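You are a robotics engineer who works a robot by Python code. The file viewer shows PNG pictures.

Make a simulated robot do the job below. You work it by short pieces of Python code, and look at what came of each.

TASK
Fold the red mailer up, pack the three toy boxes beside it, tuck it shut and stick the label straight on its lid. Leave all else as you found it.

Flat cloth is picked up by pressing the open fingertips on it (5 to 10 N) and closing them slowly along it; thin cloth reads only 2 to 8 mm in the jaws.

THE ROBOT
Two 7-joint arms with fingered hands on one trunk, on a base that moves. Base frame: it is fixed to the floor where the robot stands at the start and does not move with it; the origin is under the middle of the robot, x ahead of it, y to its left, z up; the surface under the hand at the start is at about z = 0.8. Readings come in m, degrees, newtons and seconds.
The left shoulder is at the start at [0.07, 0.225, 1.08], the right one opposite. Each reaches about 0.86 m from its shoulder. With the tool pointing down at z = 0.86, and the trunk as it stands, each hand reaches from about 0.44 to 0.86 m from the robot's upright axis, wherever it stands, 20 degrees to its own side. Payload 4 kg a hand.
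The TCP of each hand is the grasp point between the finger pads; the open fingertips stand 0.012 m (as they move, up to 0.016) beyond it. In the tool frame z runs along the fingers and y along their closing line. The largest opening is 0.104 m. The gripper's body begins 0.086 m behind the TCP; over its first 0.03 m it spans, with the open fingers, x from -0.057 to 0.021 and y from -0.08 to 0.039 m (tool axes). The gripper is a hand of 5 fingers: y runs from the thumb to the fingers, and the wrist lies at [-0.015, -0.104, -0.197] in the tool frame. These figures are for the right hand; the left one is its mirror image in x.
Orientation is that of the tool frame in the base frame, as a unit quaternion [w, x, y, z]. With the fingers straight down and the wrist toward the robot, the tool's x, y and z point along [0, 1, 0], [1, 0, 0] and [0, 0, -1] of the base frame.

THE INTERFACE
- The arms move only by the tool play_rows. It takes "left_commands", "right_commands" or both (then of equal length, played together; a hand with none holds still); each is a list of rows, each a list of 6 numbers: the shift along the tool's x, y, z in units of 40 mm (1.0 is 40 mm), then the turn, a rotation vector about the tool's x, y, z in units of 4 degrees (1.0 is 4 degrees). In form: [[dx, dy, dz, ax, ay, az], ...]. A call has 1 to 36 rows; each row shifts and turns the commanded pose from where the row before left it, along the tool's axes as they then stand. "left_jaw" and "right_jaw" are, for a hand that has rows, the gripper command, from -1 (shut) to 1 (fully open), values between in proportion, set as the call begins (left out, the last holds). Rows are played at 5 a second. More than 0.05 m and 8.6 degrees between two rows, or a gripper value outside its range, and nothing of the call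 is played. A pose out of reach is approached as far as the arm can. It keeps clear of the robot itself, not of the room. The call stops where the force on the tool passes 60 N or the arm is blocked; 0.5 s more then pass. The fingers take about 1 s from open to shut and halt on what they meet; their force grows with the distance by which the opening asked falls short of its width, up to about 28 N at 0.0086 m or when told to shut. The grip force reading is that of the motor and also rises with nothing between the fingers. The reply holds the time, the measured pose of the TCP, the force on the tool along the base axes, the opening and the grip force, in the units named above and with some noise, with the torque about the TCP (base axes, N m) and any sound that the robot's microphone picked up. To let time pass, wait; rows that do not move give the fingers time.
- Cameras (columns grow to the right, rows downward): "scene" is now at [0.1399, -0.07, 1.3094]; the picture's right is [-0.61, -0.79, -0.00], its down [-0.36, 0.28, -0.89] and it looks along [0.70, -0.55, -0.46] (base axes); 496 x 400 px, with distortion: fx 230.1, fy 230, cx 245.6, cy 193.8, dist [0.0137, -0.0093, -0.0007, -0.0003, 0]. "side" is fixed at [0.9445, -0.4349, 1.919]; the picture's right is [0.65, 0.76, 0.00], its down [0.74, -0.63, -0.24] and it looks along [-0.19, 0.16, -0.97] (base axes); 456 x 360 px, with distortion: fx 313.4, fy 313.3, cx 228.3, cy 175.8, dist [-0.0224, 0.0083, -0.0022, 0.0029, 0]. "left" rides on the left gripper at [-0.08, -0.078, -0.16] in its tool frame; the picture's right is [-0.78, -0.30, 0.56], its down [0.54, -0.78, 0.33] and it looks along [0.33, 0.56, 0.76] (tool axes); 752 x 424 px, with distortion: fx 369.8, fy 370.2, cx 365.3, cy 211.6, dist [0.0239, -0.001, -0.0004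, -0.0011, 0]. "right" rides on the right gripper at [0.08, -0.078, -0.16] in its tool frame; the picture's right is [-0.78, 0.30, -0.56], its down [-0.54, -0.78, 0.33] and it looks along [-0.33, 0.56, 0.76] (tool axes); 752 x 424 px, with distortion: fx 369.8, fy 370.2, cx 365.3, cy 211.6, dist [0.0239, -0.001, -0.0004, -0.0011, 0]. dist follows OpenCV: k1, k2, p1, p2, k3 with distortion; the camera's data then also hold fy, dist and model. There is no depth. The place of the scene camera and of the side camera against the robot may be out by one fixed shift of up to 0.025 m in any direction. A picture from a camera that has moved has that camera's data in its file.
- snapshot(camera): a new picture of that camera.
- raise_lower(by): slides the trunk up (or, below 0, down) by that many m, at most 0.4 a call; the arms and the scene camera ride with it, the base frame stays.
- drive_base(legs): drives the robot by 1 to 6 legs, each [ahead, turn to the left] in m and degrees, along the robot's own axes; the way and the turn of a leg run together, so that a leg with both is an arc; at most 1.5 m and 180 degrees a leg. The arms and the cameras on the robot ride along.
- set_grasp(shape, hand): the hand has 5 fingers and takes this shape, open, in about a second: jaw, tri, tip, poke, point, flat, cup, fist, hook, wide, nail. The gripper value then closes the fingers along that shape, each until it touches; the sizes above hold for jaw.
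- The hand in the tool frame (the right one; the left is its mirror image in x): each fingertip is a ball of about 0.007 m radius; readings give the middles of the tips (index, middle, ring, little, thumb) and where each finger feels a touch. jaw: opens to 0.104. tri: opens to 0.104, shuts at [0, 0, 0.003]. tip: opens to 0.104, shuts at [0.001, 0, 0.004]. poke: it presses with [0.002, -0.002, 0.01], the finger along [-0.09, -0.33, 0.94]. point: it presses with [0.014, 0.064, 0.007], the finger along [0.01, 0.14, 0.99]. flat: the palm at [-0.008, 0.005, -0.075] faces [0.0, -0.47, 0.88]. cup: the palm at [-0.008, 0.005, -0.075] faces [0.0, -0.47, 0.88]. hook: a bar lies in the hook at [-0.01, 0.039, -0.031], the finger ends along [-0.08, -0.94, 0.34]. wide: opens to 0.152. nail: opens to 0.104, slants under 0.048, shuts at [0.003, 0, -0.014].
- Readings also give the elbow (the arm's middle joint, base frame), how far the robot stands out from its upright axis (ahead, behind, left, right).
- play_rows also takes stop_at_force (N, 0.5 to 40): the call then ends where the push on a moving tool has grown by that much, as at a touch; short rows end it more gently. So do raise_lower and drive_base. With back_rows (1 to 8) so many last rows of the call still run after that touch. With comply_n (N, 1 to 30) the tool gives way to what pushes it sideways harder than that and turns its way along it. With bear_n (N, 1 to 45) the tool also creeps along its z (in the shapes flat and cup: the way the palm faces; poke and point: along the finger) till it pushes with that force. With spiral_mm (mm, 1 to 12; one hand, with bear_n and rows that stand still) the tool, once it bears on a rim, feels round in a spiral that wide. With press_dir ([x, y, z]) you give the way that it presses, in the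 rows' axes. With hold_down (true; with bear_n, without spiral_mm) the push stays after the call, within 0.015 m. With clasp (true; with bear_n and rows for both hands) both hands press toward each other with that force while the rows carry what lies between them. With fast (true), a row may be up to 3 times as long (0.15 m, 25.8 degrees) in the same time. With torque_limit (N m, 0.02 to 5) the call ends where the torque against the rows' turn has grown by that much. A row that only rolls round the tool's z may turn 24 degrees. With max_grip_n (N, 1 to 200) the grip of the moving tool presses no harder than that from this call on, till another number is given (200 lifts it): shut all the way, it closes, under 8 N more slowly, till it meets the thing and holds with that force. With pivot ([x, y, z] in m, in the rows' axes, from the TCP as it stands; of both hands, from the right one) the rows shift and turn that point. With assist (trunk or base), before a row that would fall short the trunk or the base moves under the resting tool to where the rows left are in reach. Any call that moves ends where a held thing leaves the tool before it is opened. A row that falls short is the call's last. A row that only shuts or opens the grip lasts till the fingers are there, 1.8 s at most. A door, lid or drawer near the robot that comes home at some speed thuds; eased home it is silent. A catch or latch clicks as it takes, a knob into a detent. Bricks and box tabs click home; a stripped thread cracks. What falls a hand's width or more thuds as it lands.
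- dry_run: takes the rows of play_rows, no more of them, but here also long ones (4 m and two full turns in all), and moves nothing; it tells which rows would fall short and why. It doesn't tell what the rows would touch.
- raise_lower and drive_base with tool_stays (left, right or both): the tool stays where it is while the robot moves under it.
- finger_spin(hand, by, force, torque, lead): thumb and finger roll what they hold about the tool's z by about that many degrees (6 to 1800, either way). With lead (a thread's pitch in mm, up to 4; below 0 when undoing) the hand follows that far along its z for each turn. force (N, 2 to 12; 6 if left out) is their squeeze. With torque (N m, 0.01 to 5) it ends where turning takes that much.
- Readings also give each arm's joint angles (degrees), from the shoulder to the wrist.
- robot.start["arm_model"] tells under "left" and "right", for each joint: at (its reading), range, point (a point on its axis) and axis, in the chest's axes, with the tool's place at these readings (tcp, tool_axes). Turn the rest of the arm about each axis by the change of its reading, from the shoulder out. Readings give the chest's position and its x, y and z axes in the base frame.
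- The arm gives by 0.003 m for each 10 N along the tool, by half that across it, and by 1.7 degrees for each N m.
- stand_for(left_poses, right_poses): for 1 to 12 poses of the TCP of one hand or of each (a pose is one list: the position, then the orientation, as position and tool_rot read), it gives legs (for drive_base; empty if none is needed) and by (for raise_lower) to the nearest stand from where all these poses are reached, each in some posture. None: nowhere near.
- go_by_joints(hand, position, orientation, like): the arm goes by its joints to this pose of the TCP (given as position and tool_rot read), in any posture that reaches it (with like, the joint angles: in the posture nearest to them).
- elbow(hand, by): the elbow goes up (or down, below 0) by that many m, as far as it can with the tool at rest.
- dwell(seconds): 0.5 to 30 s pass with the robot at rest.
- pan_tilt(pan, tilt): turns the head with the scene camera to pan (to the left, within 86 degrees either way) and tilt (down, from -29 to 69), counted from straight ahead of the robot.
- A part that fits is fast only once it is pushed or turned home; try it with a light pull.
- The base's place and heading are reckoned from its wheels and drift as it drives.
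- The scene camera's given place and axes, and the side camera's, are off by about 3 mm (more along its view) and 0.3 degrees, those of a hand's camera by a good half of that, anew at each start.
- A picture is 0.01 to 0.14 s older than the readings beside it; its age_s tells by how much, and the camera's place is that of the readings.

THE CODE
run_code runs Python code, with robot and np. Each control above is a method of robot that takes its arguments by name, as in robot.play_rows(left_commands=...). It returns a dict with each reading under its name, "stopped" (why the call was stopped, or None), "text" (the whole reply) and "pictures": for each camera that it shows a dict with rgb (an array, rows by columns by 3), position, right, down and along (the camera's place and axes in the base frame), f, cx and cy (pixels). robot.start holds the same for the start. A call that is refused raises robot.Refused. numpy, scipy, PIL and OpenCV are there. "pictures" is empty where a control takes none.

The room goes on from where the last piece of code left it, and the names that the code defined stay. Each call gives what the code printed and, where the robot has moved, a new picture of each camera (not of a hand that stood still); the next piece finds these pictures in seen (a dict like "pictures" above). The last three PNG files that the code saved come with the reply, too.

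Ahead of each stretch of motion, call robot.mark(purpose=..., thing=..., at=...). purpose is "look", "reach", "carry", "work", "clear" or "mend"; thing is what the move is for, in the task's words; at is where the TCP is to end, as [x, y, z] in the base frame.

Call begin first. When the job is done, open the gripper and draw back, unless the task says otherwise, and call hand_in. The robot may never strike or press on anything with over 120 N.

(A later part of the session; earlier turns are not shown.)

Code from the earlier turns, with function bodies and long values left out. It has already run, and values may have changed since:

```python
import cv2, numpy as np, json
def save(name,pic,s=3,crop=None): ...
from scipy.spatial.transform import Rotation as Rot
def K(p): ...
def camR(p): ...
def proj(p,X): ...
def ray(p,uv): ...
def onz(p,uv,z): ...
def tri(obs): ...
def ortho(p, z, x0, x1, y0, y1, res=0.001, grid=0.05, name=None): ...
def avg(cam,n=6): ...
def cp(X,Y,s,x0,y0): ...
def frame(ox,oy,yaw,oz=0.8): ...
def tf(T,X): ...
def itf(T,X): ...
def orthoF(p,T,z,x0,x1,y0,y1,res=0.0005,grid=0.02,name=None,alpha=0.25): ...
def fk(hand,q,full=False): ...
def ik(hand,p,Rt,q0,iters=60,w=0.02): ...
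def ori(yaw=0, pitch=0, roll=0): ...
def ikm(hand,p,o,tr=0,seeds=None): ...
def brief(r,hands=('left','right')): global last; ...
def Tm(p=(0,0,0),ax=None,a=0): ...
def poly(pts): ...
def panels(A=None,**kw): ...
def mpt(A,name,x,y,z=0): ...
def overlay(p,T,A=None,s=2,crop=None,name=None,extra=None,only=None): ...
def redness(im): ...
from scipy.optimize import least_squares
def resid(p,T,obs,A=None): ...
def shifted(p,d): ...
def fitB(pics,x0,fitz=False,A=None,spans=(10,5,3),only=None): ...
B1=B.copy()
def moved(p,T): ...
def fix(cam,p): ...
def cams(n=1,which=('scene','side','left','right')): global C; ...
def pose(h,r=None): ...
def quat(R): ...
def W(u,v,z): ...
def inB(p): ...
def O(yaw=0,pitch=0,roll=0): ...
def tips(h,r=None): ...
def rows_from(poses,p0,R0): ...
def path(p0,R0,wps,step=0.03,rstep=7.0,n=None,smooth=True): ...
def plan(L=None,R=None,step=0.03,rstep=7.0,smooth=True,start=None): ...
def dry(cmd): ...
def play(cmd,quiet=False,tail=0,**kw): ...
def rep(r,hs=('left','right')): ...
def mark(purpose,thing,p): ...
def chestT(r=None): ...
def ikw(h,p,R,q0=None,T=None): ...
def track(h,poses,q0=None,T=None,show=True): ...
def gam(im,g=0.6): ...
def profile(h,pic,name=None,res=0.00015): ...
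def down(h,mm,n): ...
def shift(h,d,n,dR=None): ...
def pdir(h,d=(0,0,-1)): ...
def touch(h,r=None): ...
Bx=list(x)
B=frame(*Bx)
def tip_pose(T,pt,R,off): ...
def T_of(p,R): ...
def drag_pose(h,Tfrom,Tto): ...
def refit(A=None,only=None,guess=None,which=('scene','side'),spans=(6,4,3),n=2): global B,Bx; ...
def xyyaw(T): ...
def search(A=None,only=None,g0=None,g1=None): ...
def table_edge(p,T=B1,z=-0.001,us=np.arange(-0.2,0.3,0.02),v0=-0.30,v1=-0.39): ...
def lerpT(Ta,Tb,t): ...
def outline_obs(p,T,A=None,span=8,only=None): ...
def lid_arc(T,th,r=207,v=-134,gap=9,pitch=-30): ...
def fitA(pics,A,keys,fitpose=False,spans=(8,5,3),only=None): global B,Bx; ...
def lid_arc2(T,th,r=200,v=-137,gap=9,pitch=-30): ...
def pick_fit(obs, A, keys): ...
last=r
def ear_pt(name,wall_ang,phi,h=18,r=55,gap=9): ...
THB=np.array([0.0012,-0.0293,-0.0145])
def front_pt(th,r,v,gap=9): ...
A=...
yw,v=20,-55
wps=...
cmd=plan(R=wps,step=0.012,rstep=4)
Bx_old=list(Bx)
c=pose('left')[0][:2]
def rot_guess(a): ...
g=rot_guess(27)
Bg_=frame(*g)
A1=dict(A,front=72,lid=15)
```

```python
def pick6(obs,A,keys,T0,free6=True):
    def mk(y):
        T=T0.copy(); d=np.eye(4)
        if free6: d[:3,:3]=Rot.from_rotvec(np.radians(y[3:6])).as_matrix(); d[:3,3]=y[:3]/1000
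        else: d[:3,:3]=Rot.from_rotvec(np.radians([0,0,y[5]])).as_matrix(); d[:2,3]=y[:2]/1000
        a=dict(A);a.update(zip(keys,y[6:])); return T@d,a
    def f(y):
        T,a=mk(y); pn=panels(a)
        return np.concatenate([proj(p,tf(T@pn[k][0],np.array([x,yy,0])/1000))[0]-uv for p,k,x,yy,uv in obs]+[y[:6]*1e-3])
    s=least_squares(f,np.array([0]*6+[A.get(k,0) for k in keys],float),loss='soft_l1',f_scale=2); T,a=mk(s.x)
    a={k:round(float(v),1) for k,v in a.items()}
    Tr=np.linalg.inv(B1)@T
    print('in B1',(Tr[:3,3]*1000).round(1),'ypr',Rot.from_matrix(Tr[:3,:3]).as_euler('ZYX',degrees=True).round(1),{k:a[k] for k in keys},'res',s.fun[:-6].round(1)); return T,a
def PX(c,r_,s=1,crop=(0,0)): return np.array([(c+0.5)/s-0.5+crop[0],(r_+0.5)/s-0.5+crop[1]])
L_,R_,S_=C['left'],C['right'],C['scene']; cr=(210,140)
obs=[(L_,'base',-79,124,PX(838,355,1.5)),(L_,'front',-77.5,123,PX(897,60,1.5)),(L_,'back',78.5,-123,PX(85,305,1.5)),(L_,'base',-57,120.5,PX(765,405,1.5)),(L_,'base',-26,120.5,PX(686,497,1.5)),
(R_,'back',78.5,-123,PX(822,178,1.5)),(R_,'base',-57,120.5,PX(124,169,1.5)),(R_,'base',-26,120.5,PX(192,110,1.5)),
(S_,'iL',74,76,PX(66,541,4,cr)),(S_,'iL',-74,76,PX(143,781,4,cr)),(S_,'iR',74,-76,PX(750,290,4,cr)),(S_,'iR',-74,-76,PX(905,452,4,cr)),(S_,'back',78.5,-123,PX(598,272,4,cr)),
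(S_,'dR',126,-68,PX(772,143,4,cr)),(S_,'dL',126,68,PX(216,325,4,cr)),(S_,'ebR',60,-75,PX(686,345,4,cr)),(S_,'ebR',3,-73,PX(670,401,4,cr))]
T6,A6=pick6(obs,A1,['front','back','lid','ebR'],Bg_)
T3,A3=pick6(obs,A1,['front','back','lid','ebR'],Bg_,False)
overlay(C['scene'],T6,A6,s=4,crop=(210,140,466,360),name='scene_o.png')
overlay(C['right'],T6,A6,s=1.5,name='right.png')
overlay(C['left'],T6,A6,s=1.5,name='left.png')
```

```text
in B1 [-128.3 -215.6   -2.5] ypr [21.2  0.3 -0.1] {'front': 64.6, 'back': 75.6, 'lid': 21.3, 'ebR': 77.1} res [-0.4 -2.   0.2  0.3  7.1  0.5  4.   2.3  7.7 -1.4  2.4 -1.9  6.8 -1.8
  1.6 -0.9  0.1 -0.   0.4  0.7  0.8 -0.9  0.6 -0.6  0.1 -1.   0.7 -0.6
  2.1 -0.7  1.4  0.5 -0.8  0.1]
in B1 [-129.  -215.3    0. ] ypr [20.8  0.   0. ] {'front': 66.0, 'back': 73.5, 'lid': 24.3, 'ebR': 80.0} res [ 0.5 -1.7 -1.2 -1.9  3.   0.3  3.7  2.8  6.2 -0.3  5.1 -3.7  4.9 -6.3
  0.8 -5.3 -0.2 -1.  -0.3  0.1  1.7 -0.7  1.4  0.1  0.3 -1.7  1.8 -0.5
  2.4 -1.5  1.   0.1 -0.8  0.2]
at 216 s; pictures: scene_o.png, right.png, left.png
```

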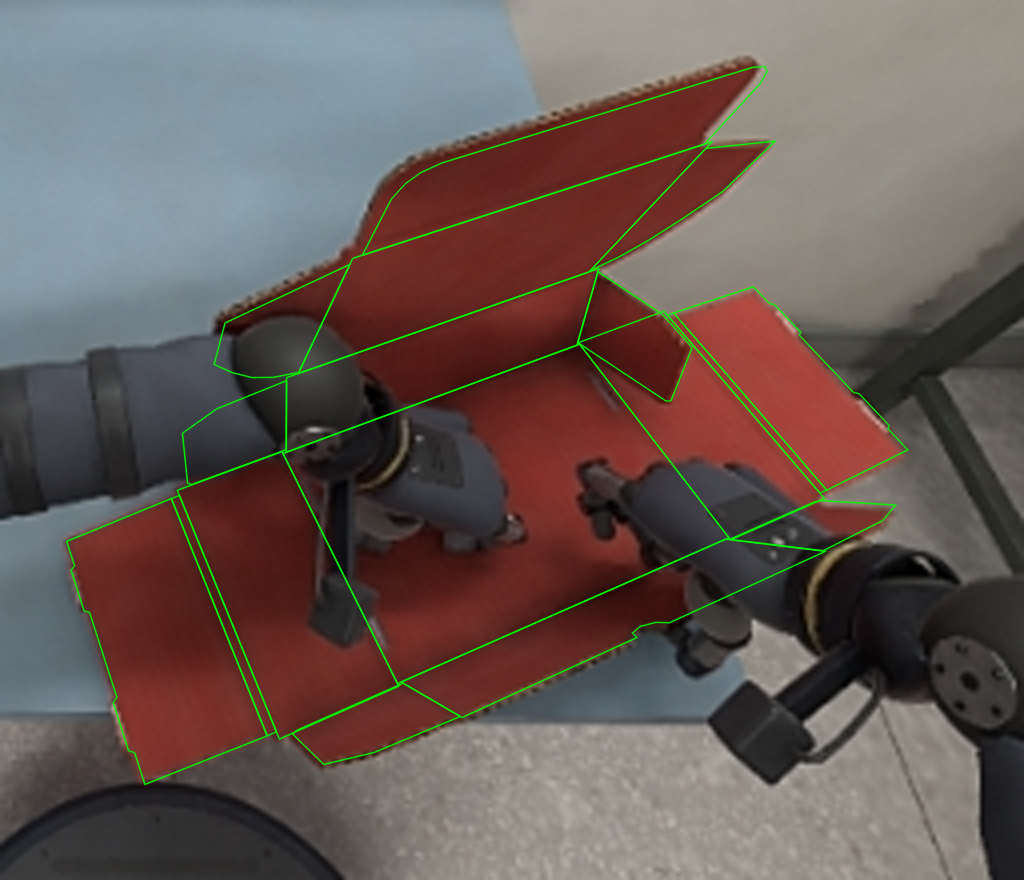

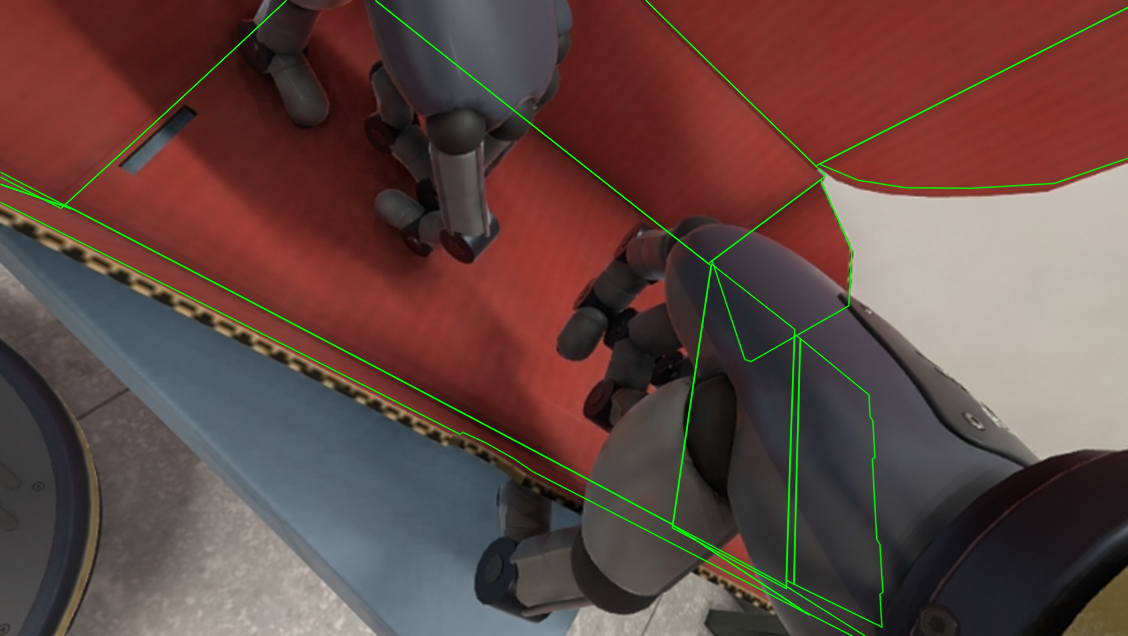

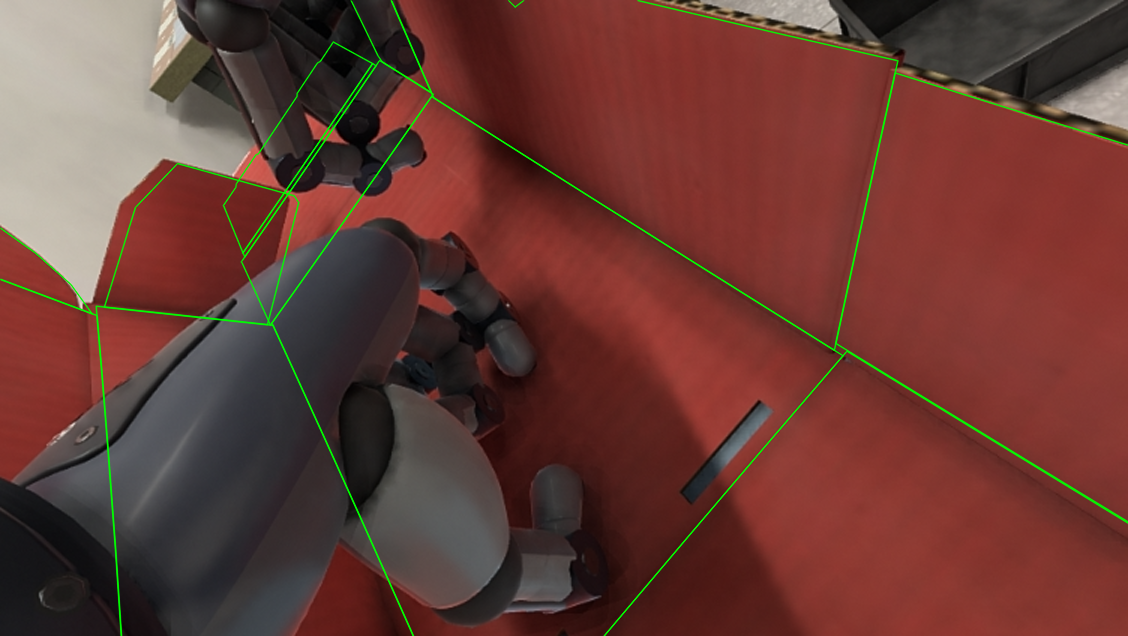

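```python
def setB(T):
    global B,Bx
    Bx=[T[0,3],T[1,3],np.degrees(np.arctan2(T[1,0],T[0,0])),0.801];B=frame(*Bx)
setB(T3); A=dict(A6)
A=fitA([C['scene'],C['side']],A,['front','back','lid'],True,spans=(4,3,2))
rep(last)
overlay(C['scene'],B,A,s=4,crop=(210,140,466,360),name='scene_o.png')
overlay(C['side'],B,A,s=5,crop=(0,150,170,350),name='side_o.png')
print([ (j['range']) for j in robot.start['arm_model']['right']['joints']] if 'joints' in robot.start['arm_model']['right'] else robot.start['arm_model']['right'])
```

```text
{'front': 65.5, 'back': 70.4, 'lid': 25.6} n {'front': 13, 'lid': 2, 'tuck': 26, 'efL': 13, 'oL': 1, 'iL': 23, 'efR': 15, 'ebR': 4, 'iR': 39, 'oR': 7} sd 0.27 pose [-131.7 -213.3] 20.74
t 215.5 stopped: None base [0.1768, -0.6, 8.2] chest z 1.2387
  > left_still pressing with: 10
  > left_touch: [[-0.0052, 0.0201, -0.0066], -, -, -, [-0.0005, -0.0257, -0.0076]]
  > right_touch: [-, -, -, -, [0.002, -0.0247, -0.0182]]
  > right joints allow a turn about the tool's z of: [40.0, -260.0]
  left tcp [-8.5 66.6 -5.2] F [ 3.  -0.5  8.6] w 0.0343 g 0.1 idx [-18.6  45.    8.6] thumb [ 0.2 90.5  9.1] q [ 41   6 -80  92  49 -56 -14] elb [ 86. 466. 194.]
  right tcp [-78.7 -30.8  32.6] F [-3.3  1.1 -0.2] w 0.0433 g 0.0 idx [-49.1 -30.8  45.3] thumb [-109.2  -27.7   48. ] q [-34  17  17 137  35 -70 -18] elb [-471.   61.  165.]
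{'at': [43.41, 123.83, -40.31, 119.36, 110.57, -48.51, 7.1], 'range': [[-66.0, 170.0], [-23.0, 147.0], [-147.0, 147.0], [2.0, 144.0], [-164.0, 164.0], [-115.0, 115.0], [-172.0, 172.0]], 'point': [[0.0699, -0.1548, 0.0001], [0.0699, -0.2248, 0.0001], [0.032, -0.307, 0.0402], [-0.0379, -0.5061, 0.1363], [0.0629, -0.5148, 0.1366], [0.2721, -0.4951, 0.1193], [0.3052, -0.4951, 0.0754]], 'axis': [[0.0, -1.0, 0.0002], [-0.7264, -0.0001, -0.6873], [-0.3826, -0.8306, 0.4046], [0.0346, 0.4247, 0.9047], [0.9923, 0.0934, -0.0818], [0.0994, -0.9923, 0.0736], [0.6018, 0.0011, -0.7987]], 'slides': [False, False, False, False, False, False, False], 'tcp': [0.3765, -0.4799, -0.0779], 'tool_axes': [[-0.0007, 1.0, 0.0008], [1.0, 0.0007, 0.0], [0.0, 0.0008, -1.0]]}
at 216 s; pictures: scene_o.png, side_o.png
```

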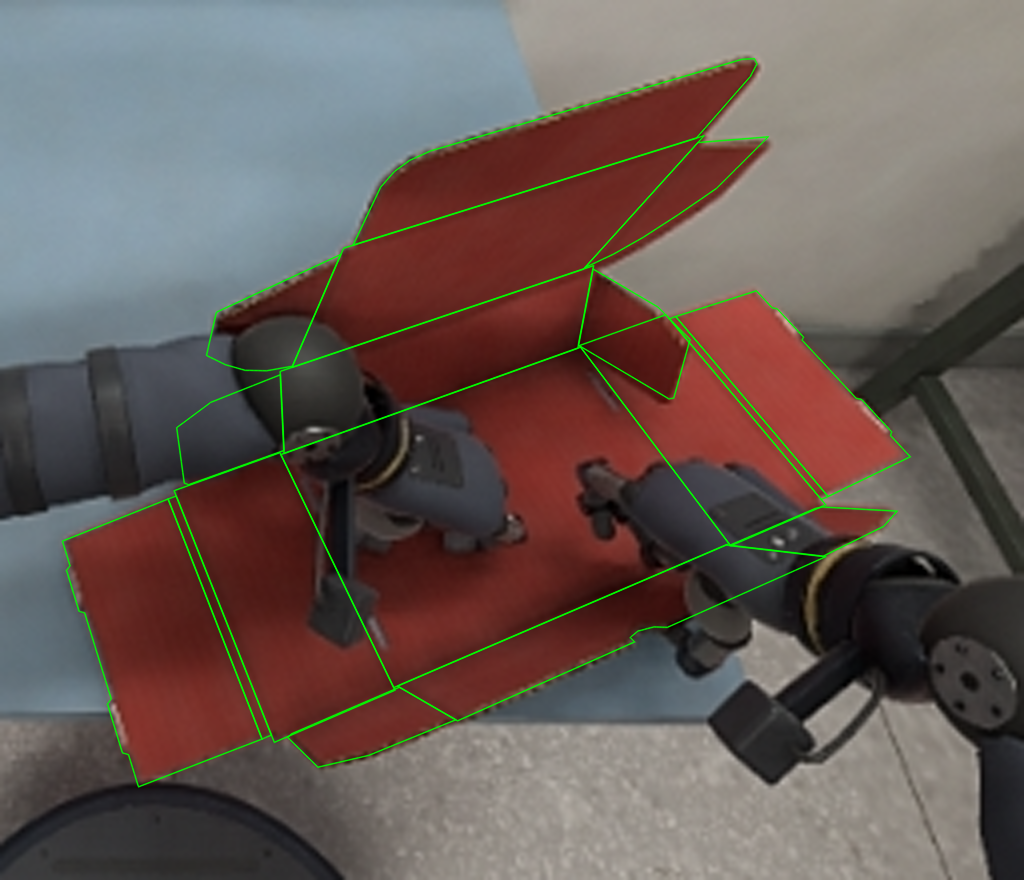

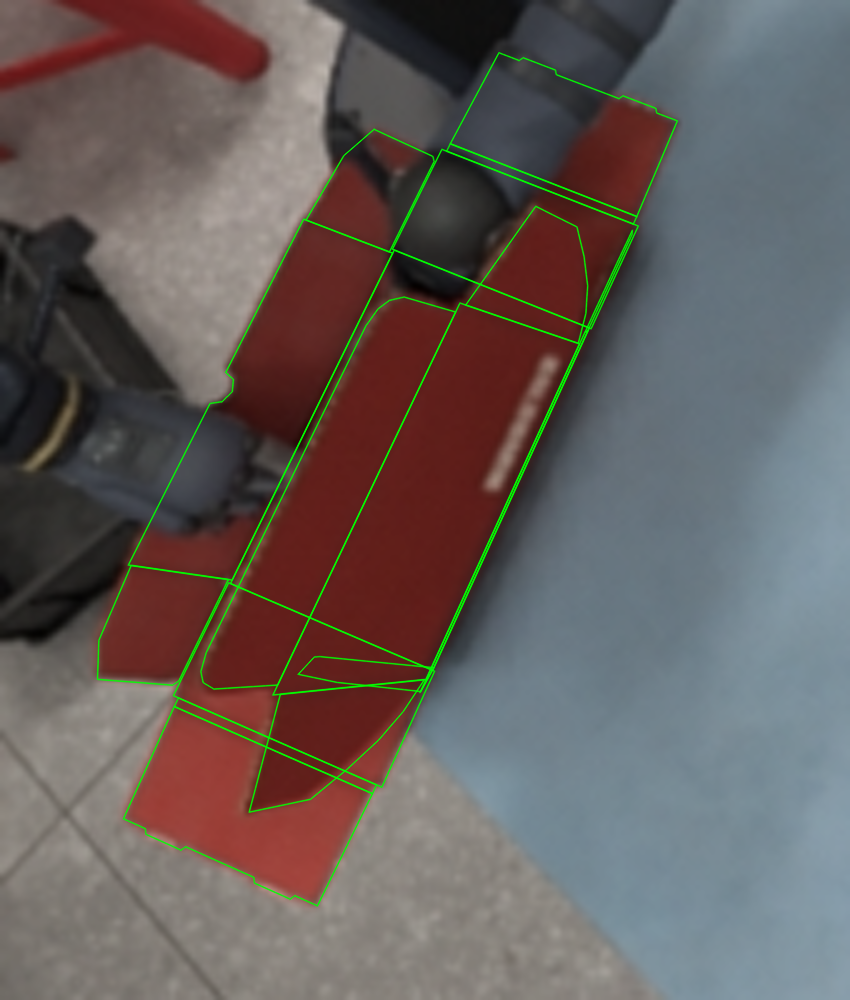

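```python
w=[tip_pose(B,front_pt(t,rr,v_),ori(-5,p),THB) for t,rr,p,v_ in((50,60,8,-30),(34,62,18,-33))]
wps=[tip_pose(B,front_pt(t,rr,-33),ori(-5,p),THB) for t,rr,p in((55,66,18),(80,66,14),(105,65,9),(125,64,4),(141,63,0))]
track('right',w+wps)
Lw=[(W(-4,66,3),O(-106,0)),(W(16,66,3),O(-94,0)),(W(20,66,-3),O(-92,0))]
track('left',Lw)
r=dry(plan(R=w+wps,step=0.012,rstep=4))
```

```text
[-94. -34.  31.] [-42  10  22 137  41 -57 -27] 0.0 0.0 elb [-496.  113.  185.]
[-103.  -37.   24.] [-47   5  26 132  59 -45 -47] 0.0 0.0 elb [-510.  150.  202.]
[-92. -37.  45.] [-44   3  28 136  55 -50 -43] 0.0 0.0 elb [-496.  155.  190.]
[-68. -37.  58.] [-38   7  24 138  44 -58 -30] 0.0 0.0 elb [-477.  124.  170.]
[-40. -37.  56.] [-31  14  17 137  34 -64 -18] 0.0 0.0 elb [-451.   77.  154.]
[-20. -37.  46.] [-25  20  10 134  29 -69  -8] 0.0 0.0 elb [-428.   32.  149.]
[ -7. -37.  33.] [-20  26   4 130  27 -71  -1] 0.0 0.0 elb [-410.   -5.  153.]
[-4. 66.  3.] [ 40   7 -79  94  45 -58  -7] 0.0 0.0 elb [ 81. 470. 188.]
[16. 66.  3.] [ 38   7 -77  95  35 -60   5] 0.0 0.0 elb [ 73. 477. 180.]
[20. 66. -3.] [ 37   7 -77  95  34 -59   7] 0.0 0.0 elb [ 71. 478. 178.]
dry 15 : every row is in reach
right fingertips at the last pose, as now bent (base frame): [[0.618, -0.792, 0.848], [0.592, -0.815, 0.882], [0.595, -0.831, 0.891], [0.599, -0.841, 0.897], [0.563, -0.815, 0.85]]
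at 216 s; pictures: scene, side
```

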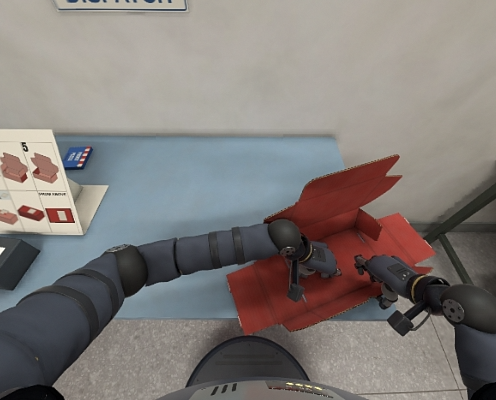

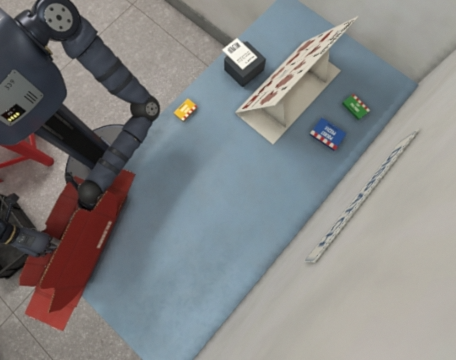

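```python
w=[tip_pose(B,front_pt(t,rr,v_),ori(-3,p),THB) for t,rr,p,v_ in((50,60,5,-30),(35,62,10,-32))]
mark('mend','front wall of the red mailer (ease off to renew the hold)',w[-1][0])
r=play(plan(R=w,step=0.012,rstep=4))
Lw=[(W(-6,66,9),O(-109,0)),(W(12,66,12),O(-98,0)),(W(20,66,8),O(-92,0))]
mark('mend','base of the red mailer (hold it down more firmly)',W(20,66,-6))
r=play(plan(L=Lw,step=0.012,rstep=5))
```

```text
t 216.6 stopped: None base [0.1768, -0.5999, 8.3] chest z 1.2384
  > left_still pressing with: 10
  > left_touch: [[-0.0056, 0.0201, -0.0076], -, -, -, [0.0, -0.026, -0.0075]]
  > right_touch: [-, -, -, -, [0.0012, -0.0234, -0.021]]
  > right joints allow a turn about the tool's z of: [20.0, -270.0]
  right tcp [-104.5  -34.5   20.8] F [-0.9 -0.3 -0.4] w 0.0431 g 0.1 idx [-77.7 -35.2  38.7] thumb [-135.4  -32.1   30.2] q [-47  14  22 134  48 -49 -30] elb [-520.   98.  208.]
t 218.0 stopped: None base [0.1768, -0.6, 8.2] chest z 1.2384
  > left joints allow a turn about the tool's z of: [100.0, -60.0]
  left tcp [19.4 66.5  1.1] F [ 0.1  0.5 -0.2] w 0.0343 g 0.2 idx [17.  42.6 14.5] thumb [18.5 90.4 16. ] q [ 37   7 -76  95  34 -61   7] elb [ 72. 477. 178.]
at 218 s; pictures: scene, right, left, side
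```

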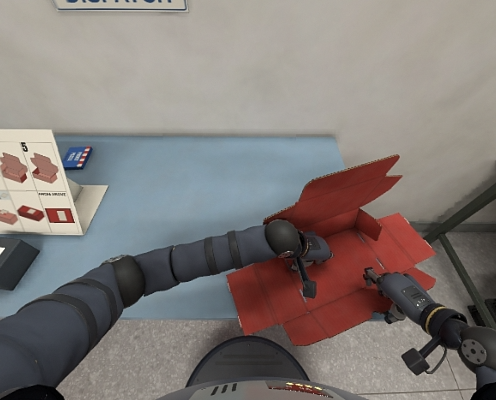

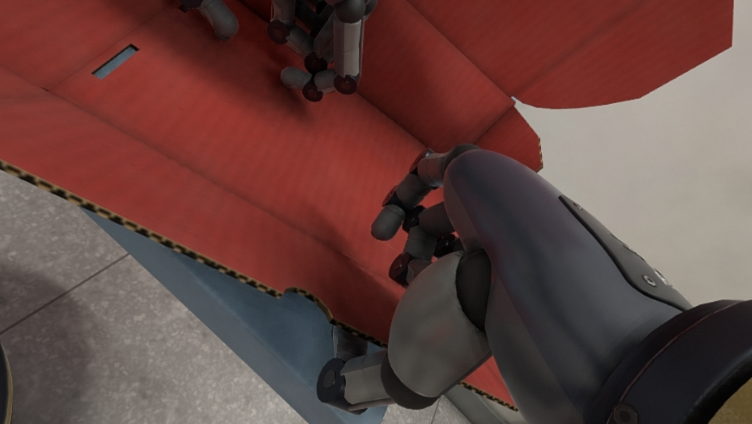

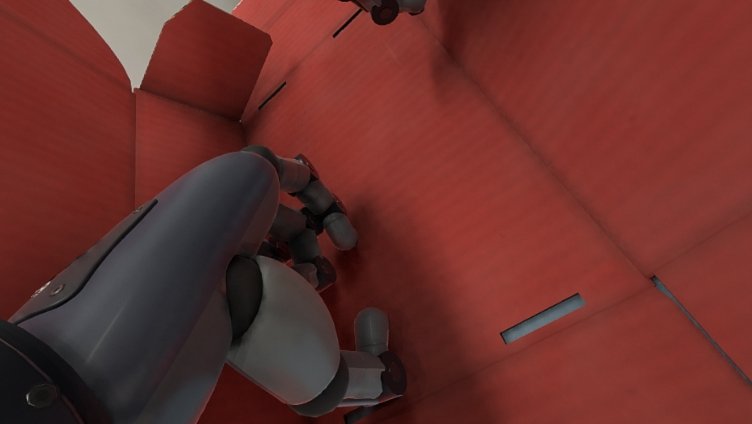

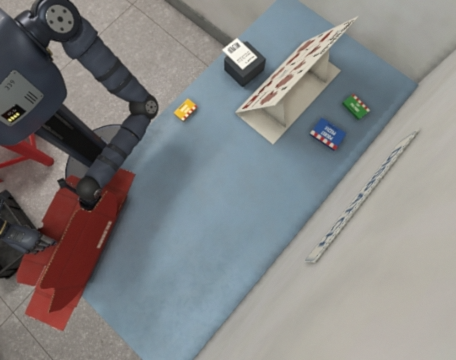

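```python
r=play(down('left',6,2),tail=4,bear_n=24,hold_down=True)
cams(2)
A=fitA([C['scene'],C['side']],dict(A,front=36),['front','back','lid'],True,spans=(5,3,2))
overlay(C['scene'],B,A,s=4,crop=(210,140,466,360),name='scene_o.png')
overlay(C['left'],B,A,s=1.5,name='left.png')
```

```text
t 219.7 stopped: None base [0.1768, -0.6, 8.2] chest z 1.239
  > left_mean force: [0.31, 3.36, 21.44]
  > left_still pressing with: 24
  > left_touch: [[-0.0056, 0.0237, -0.0094], -, -, -, [0.0036, -0.0223, -0.0097]]
  > right_mean force: [0.11, -0.03, -0.03]
  > left joints allow a turn about the tool's z of: [90.0, -60.0]
  left tcp [20.4 63.1 -8.9] F [ 0.7  2.7 22.6] w 0.0323 g 1.9 idx [17.6 42.1  8.2] thumb [19.7 83.7  9.2] q [ 36   7 -77  94  33 -58   6] elb [ 66. 477. 174.]
{'front': 36.6, 'back': 71.0, 'lid': 24.9} n {'front': 25, 'lid': 2, 'tuck': 26, 'efL': 12, 'iL': 13, 'efR': 16, 'ebR': 3, 'iR': 38, 'oR': 7} sd 0.25 pose [-132.  -212.8] 20.75
at 220 s; pictures: scene, left, side, scene_o.png, left.png
```

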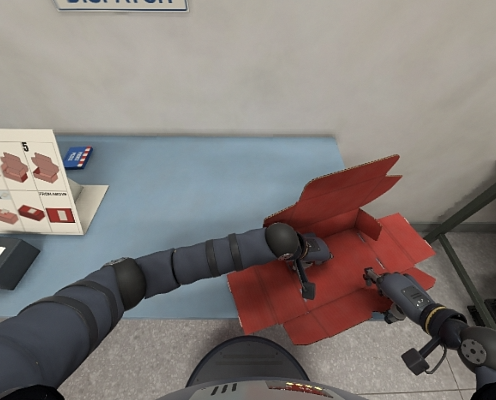

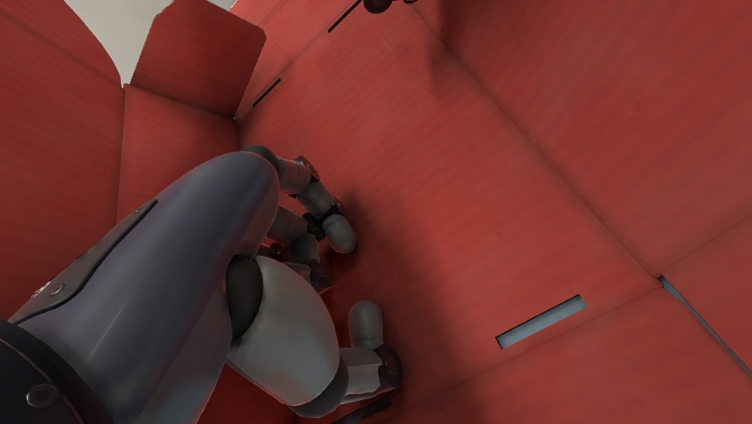

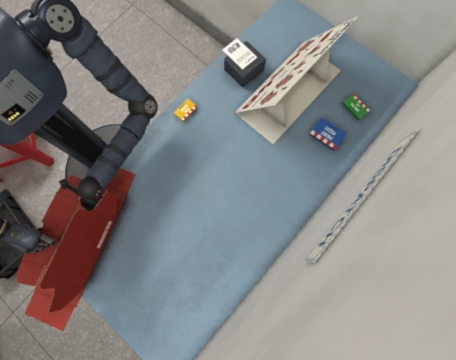

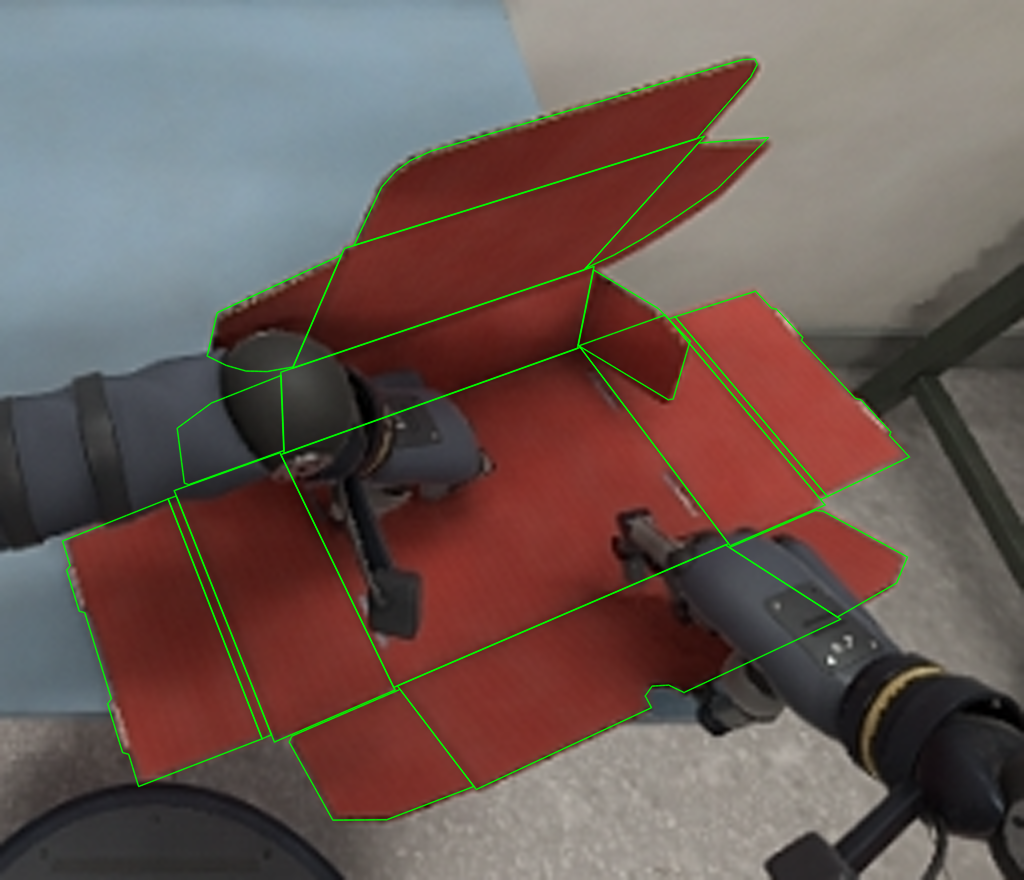

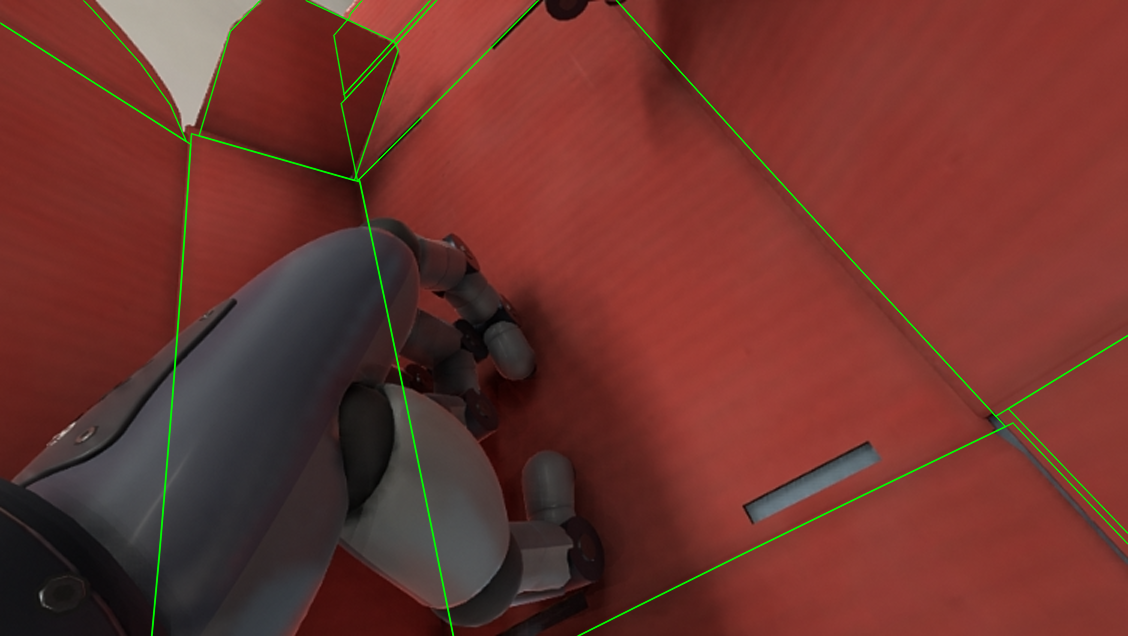

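```python
wps=[tip_pose(B,front_pt(t,rr,-30),ori(-5,p),THB) for t,rr,p in((55,66,11),(80,67,11),(105,66,8),(125,65,4),(141,64,0))]
mark('work','front wall of the red mailer',wps[-1][0])
r=play(plan(R=wps,step=0.012,rstep=4),tail=1)
cams(1)
A=fitA([C['scene'],C['side']],dict(A,front=134),['front'],True,spans=(5,3,2))
overlay(C['scene'],B,A,s=4,crop=(210,140,466,360),name='scene_o.png')
overlay(C['left'],B,A,s=1.5,name='left.png')
```

```text
t 222.3 stopped: None base [0.1767, -0.6, 8.2] chest z 1.2394
  > left_still pressing with: 24
  > left_touch: [[-0.0051, 0.023, -0.0104], -, -, -, [0.0034, -0.0228, -0.0102]]
  > right_touch: [-, -, -, -, [-0.0019, -0.0249, -0.0071]]
  > right joints allow a turn about the tool's z of: [40.0, -230.0]
  right tcp [ -7.6 -34.9  37.4] F [-7.3 -0.2  5.2] w 0.0432 g 0.1 idx [ 21.7 -36.9  50.5] thumb [-37.  -31.2  52.3] q [-19  14   9 131  25 -76 -12] elb [-391.   57.  129.]
{'front': 58.6} n {'base': 32, 'front': 31, 'lid': 2, 'tuck': 32, 'efL': 6, 'oL': 5, 'iL': 14, 'ebR': 4, 'iR': 28, 'efR': 5, 'oR': 10} sd 0.28 pose [-131.9 -213.1] 20.64
at 222 s; pictures: scene, right, side, scene_o.png, left.png
```

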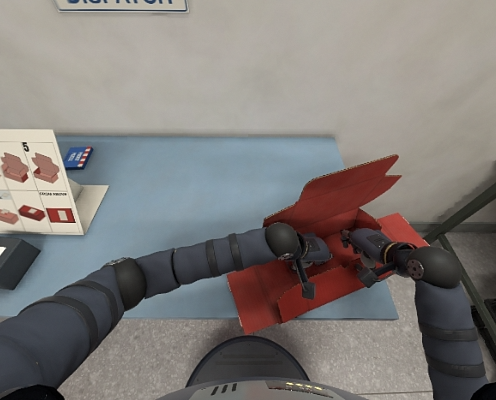

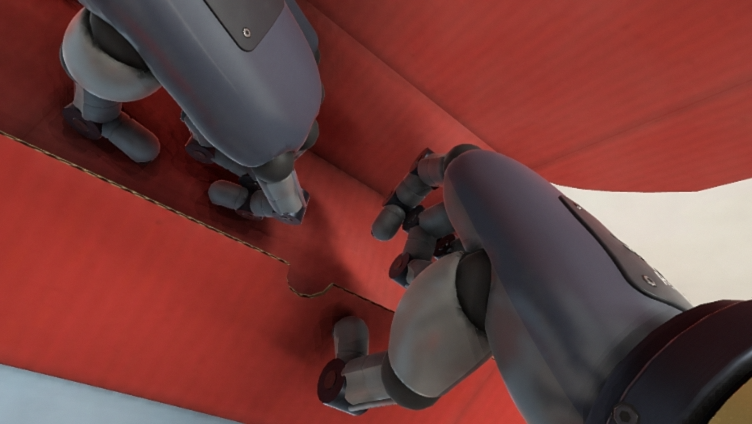

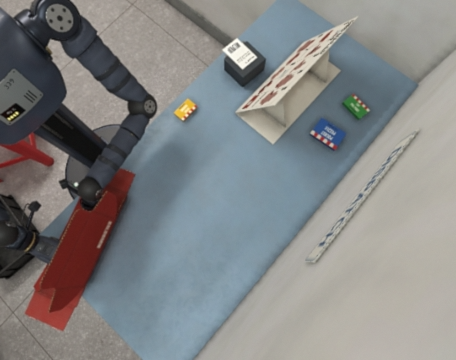

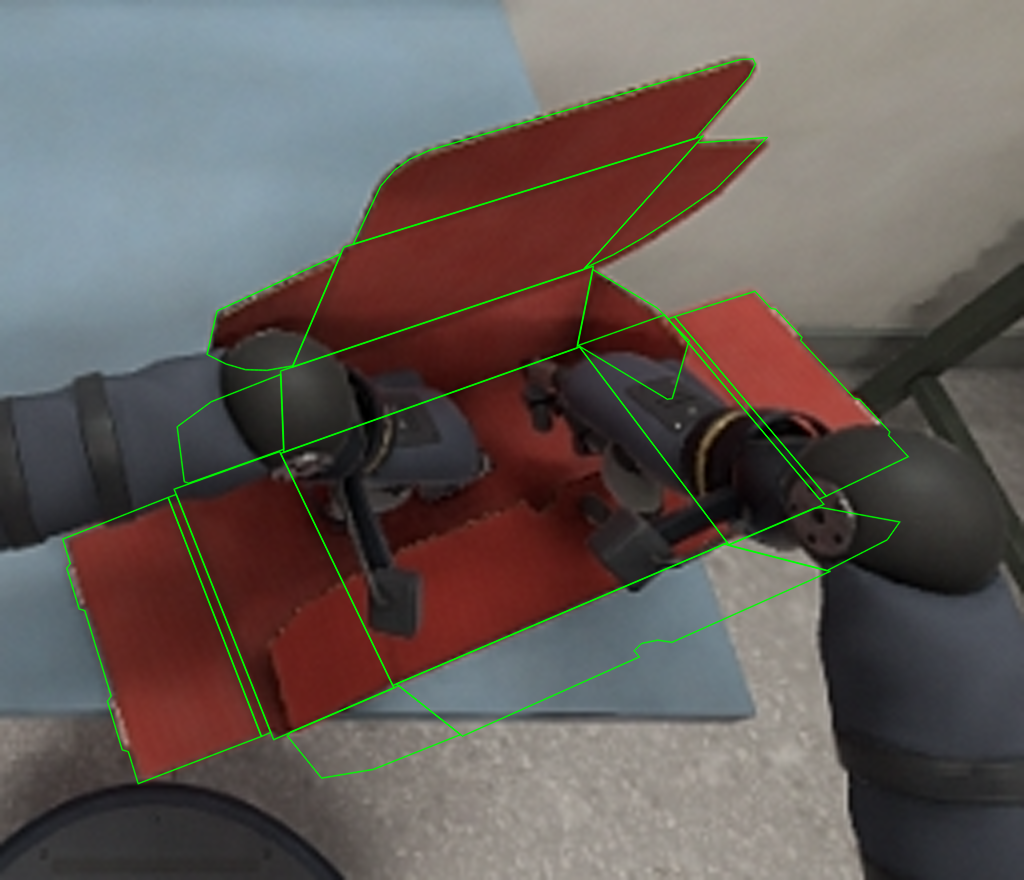

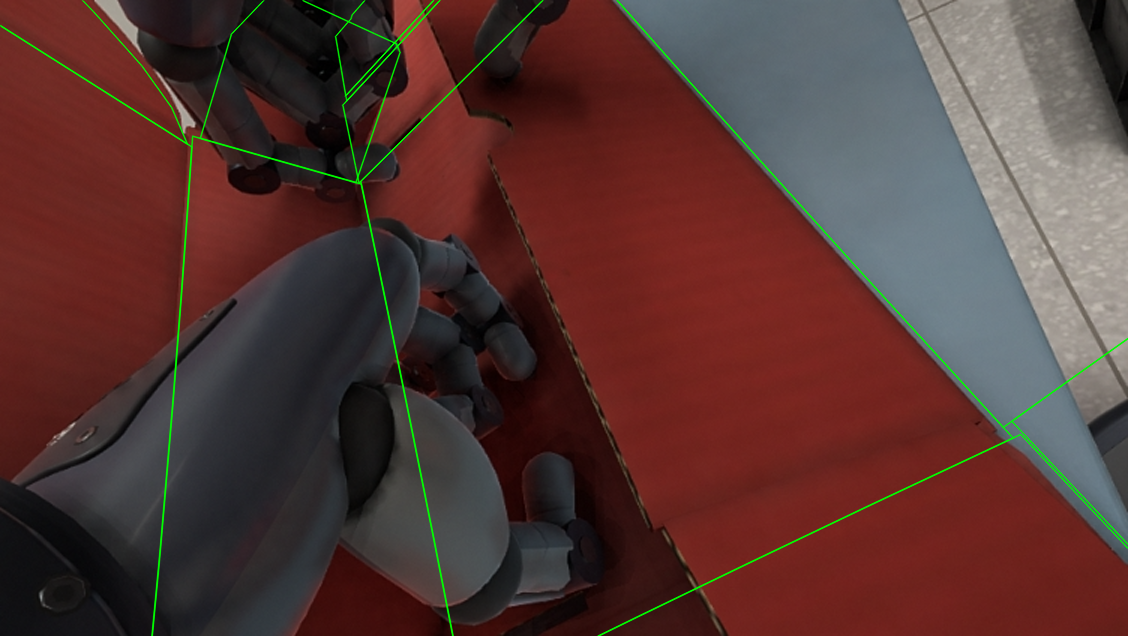

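```python
A['front']=81
rel=[tip_pose(B,pt,ori(y_,p),THB) for pt,y_,p in (((-62,-32,70),-3,2),((-86,-40,84),2,4),((-104,-70,100),10,4))]
IDX70=np.array([.002,.042,.003])
def earw(phi,yaw,h=36,r=57,wall=83,pitch=0): return tip_pose(B,ear_pt('efR',wall,phi,h,r),ori(yaw,pitch),IDX70)
app=[tip_pose(B,(-100,-140,104),ori(20,2),IDX70),tip_pose(B,(-112,-172,80),ori(25,0),IDX70),tip_pose(B,(-104,-180,42),ori(28,0),IDX70)]
arc=[earw(0,30),earw(25,35,wall=88),earw(50,42,wall=90),earw(80,52,wall=87),earw(110,62,wall=80),earw(142,70,wall=76)]
q=track('right',rel+app+arc)
print([np.round(ear_pt('efR',w_,ph,36,57)) for ph,w_ in((0,83),(50,90),(110,80),(142,76))])
mark('clear','front wall of the red mailer',rel[-1][0])
r=play(plan(R=rel,step=0.02,rstep=5))
cams(1)
A=fitA([C['scene'],C['side']],A,['front'],False,spans=(5,3,2))
overlay(C['scene'],B,A,s=4,crop=(210,140,466,360),name='scene_o.png')
overlay(C['left'],B,A,s=1.5,name='left.png')
```

```text
[-32. -35.  56.] [-25  23  11 136  32 -72  -8] 0.0 0.0 elb [-433.   20.  156.]
[-56. -40.  72.] [-32  27  18 138  42 -68 -13] 0.0 0.0 elb [-466.    6.  180.]
[-74. -66.  88.] [-33  31  27 135  58 -70 -24] 0.0 0.0 elb [-475.  -15.  197.]
[-139. -156.  106.] [-35  36  46 122  81 -82 -49] 0.0 0.0 elb [-486.  -39.  219.]
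[-149. -192.   83.] [-34  40  44 112  84 -83 -59] 0.0 0.0 elb [-478.  -60.  227.]
[-140. -202.   45.] [-31  41  37 105  83 -79 -66] 0.0 0.0 elb [-466.  -69.  224.]
[-128. -203.   39.] [-29  43  34 103  84 -78 -67] 0.0 0.0 elb [-458.  -81.  228.]
[ -98. -204.   40.] [-24  50  26  99  87 -76 -68] 0.0 0.0 elb [-438. -112.  242.]
[ -71. -196.   40.] [-18  55  15  96  92 -74 -71] 0.0 0.0 elb [-416. -139.  259.]
[ -51. -176.   43.] [-10  61   3  95  96 -73 -76] 0.0 0.0 elb [-393. -162.  277.]
[ -47. -150.   49.] [ -6  64  -6  98 100 -74 -80] 0.0 0.0 elb [-381. -175.  293.]
[ -59. -124.   49.] [ -5  67 -10 102 102 -73 -84] 0.0 0.0 elb [-382. -182.  307.]
[array([ -92., -180.,   36.]), array([ -41., -167.,   37.]), array([ -29., -112.,   46.]), array([-47., -84.,  46.])]
t 224.4 stopped: None base [0.1768, -0.6, 8.2] chest z 1.2394
  > left_still pressing with: 24
  > left_touch: [[-0.005, 0.0247, -0.01], -, -, -, [0.0033, -0.0223, -0.0103]]
  > right joints allow a turn about the tool's z of: [30.0, -210.0]
  right tcp [-72.7 -65.2  82.8] F [-0.2  0.1 -0.2] w 0.0433 g 0.0 idx [-44.8 -59.4  97.7] thumb [-102.8  -70.1   95.8] q [-30  26  27 135  57 -74 -28] elb [-460.    3.  180.]
{'front': 68.5} n {'front': 13, 'lid': 2, 'tuck': 26, 'efL': 4, 'oL': 2, 'iL': 11, 'ebR': 4, 'iR': 27, 'efR': 7, 'oR': 7} sd 0.24 pose [-131.9 -213.1] 20.64
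at 224 s; pictures: scene, right, side, scene_o.png, left.png
```

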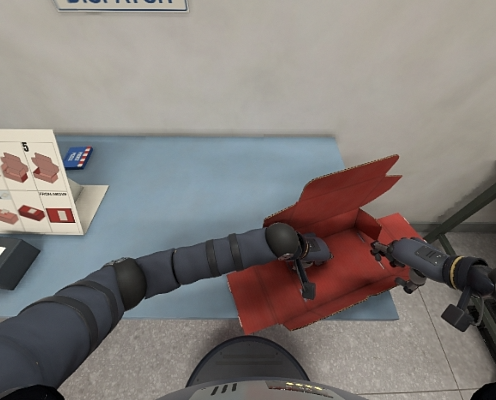

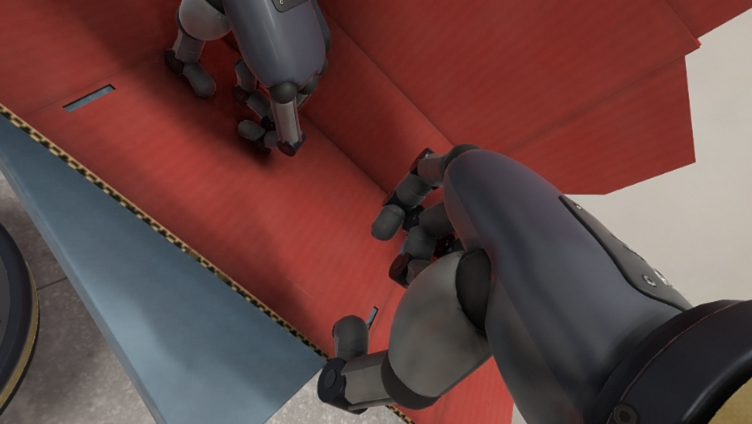

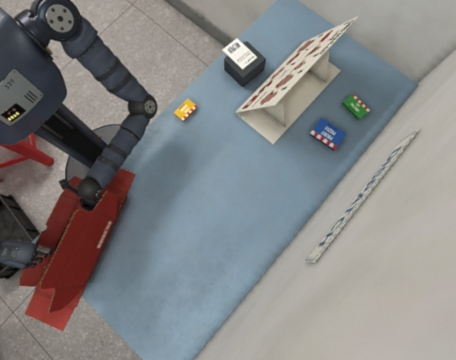

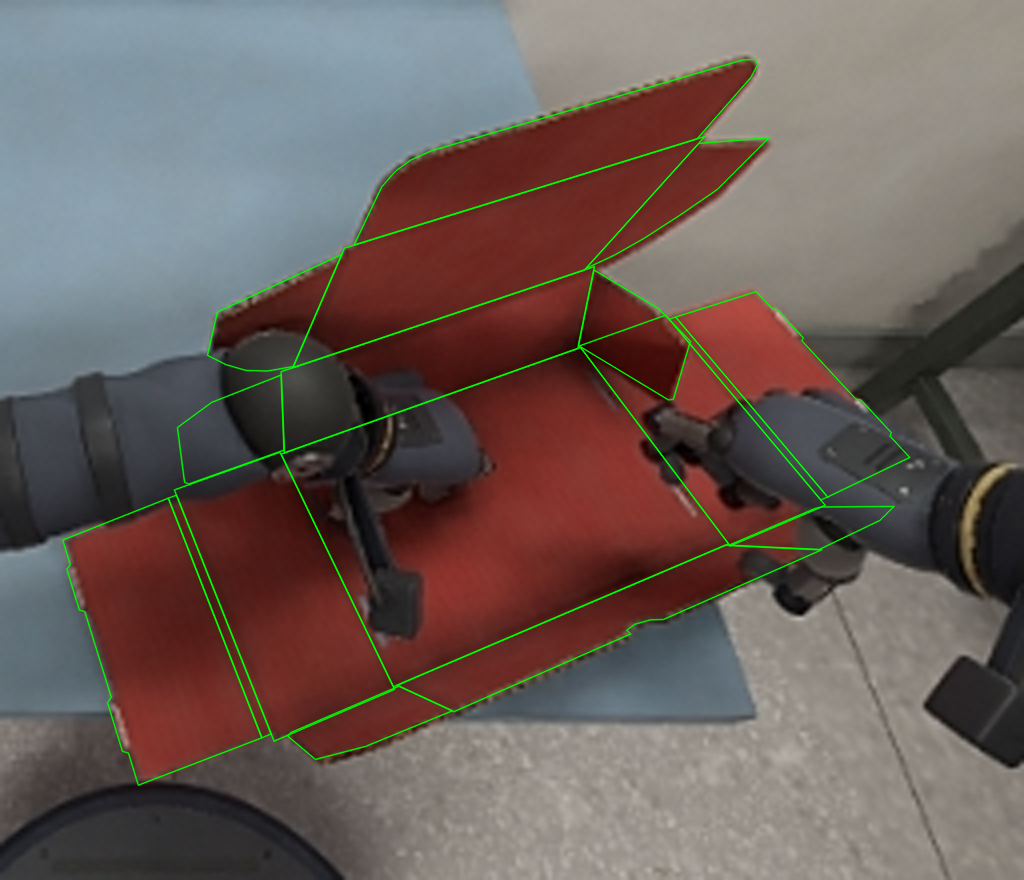

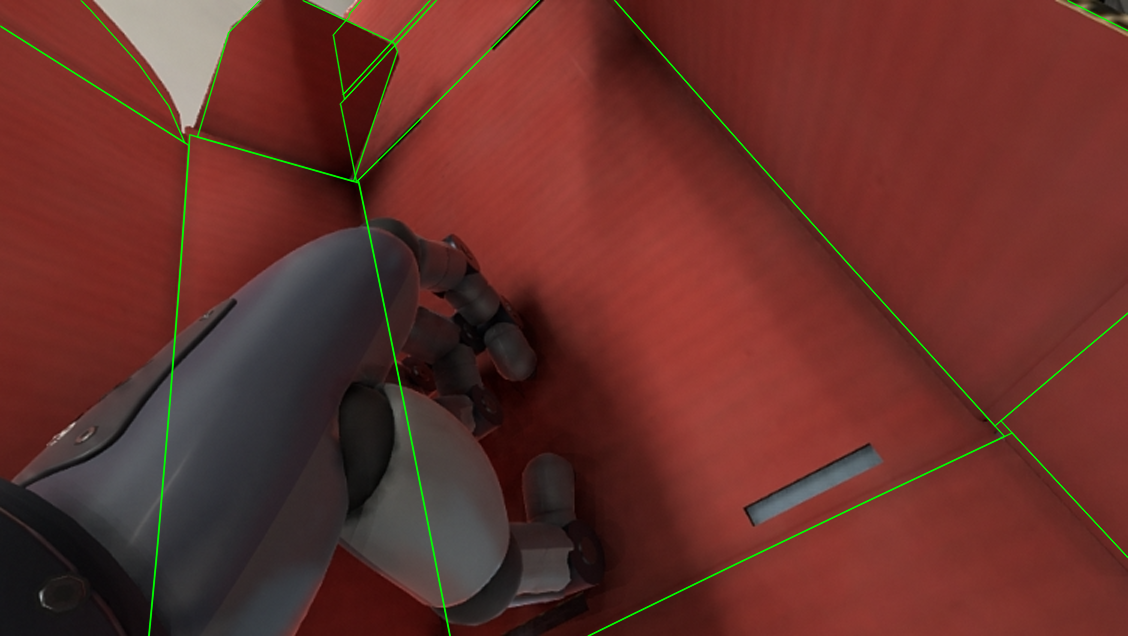

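```python
app=[tip_pose(B,(-92,-130,106),ori(20,5),IDX70),tip_pose(B,(-124,-168,88),ori(25,10),IDX70),tip_pose(B,(-120,-180,48),ori(28,14),IDX70)]
spec=[(0,30,38,71,15),(25,35,34,80,12),(50,42,30,84,8),(80,52,26,80,4),(110,62,22,72,0),(143,70,22,64,0)]
arc=[earw(ph,yw,h=h,wall=w_,pitch=p) for ph,yw,h,w_,p in spec]
print([np.round(ear_pt('efR',w_,ph,h,57)) for ph,yw,h,w_,p in spec])
mark('reach','front right ear of the red mailer',app[-1][0])
r=play(plan(R=app,step=0.025,rstep=6),right_jaw=0.35)
print(inB(tips('right')[0]), (pose('right')[1].T@(tips('right')-pose('right')[0]).T).T.round(4))
```

```text
[array([-100., -180.,   34.]), array([ -69., -178.,   37.]), array([ -44., -167.,   35.]), array([ -30., -142.,   36.]), array([ -32., -112.,   39.]), array([-51., -83.,  39.])]
t 226.6 stopped: None base [0.1768, -0.5999, 8.2] chest z 1.2394
  > left_still pressing with: 24
  > left_touch: [[-0.0054, 0.0241, -0.0095], -, -, -, [0.0023, -0.0233, -0.0097]]
  > right joints allow a turn about the tool's z of: [340.0, -130.0]
  right tcp [-153.2 -200.8   40.5] F [ 0.4  1.  -0.4] w 0.0708 g 0.1 idx [-116.6 -181.5   47.3] thumb [-189.8 -219.3   28.3] q [-31  34  44  97  95 -83 -80] elb [-467.  -40.  204.]
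[-116.6 -181.5   47.3] [[-0.0001  0.0418  0.0035]
 [-0.0091 -0.0045 -0.0467]
 [-0.0244 -0.0075 -0.0557]
 [-0.0359 -0.0077 -0.062 ]
 [ 0.0008 -0.0428  0.0018]]
at 227 s; pictures: scene, right, side
```

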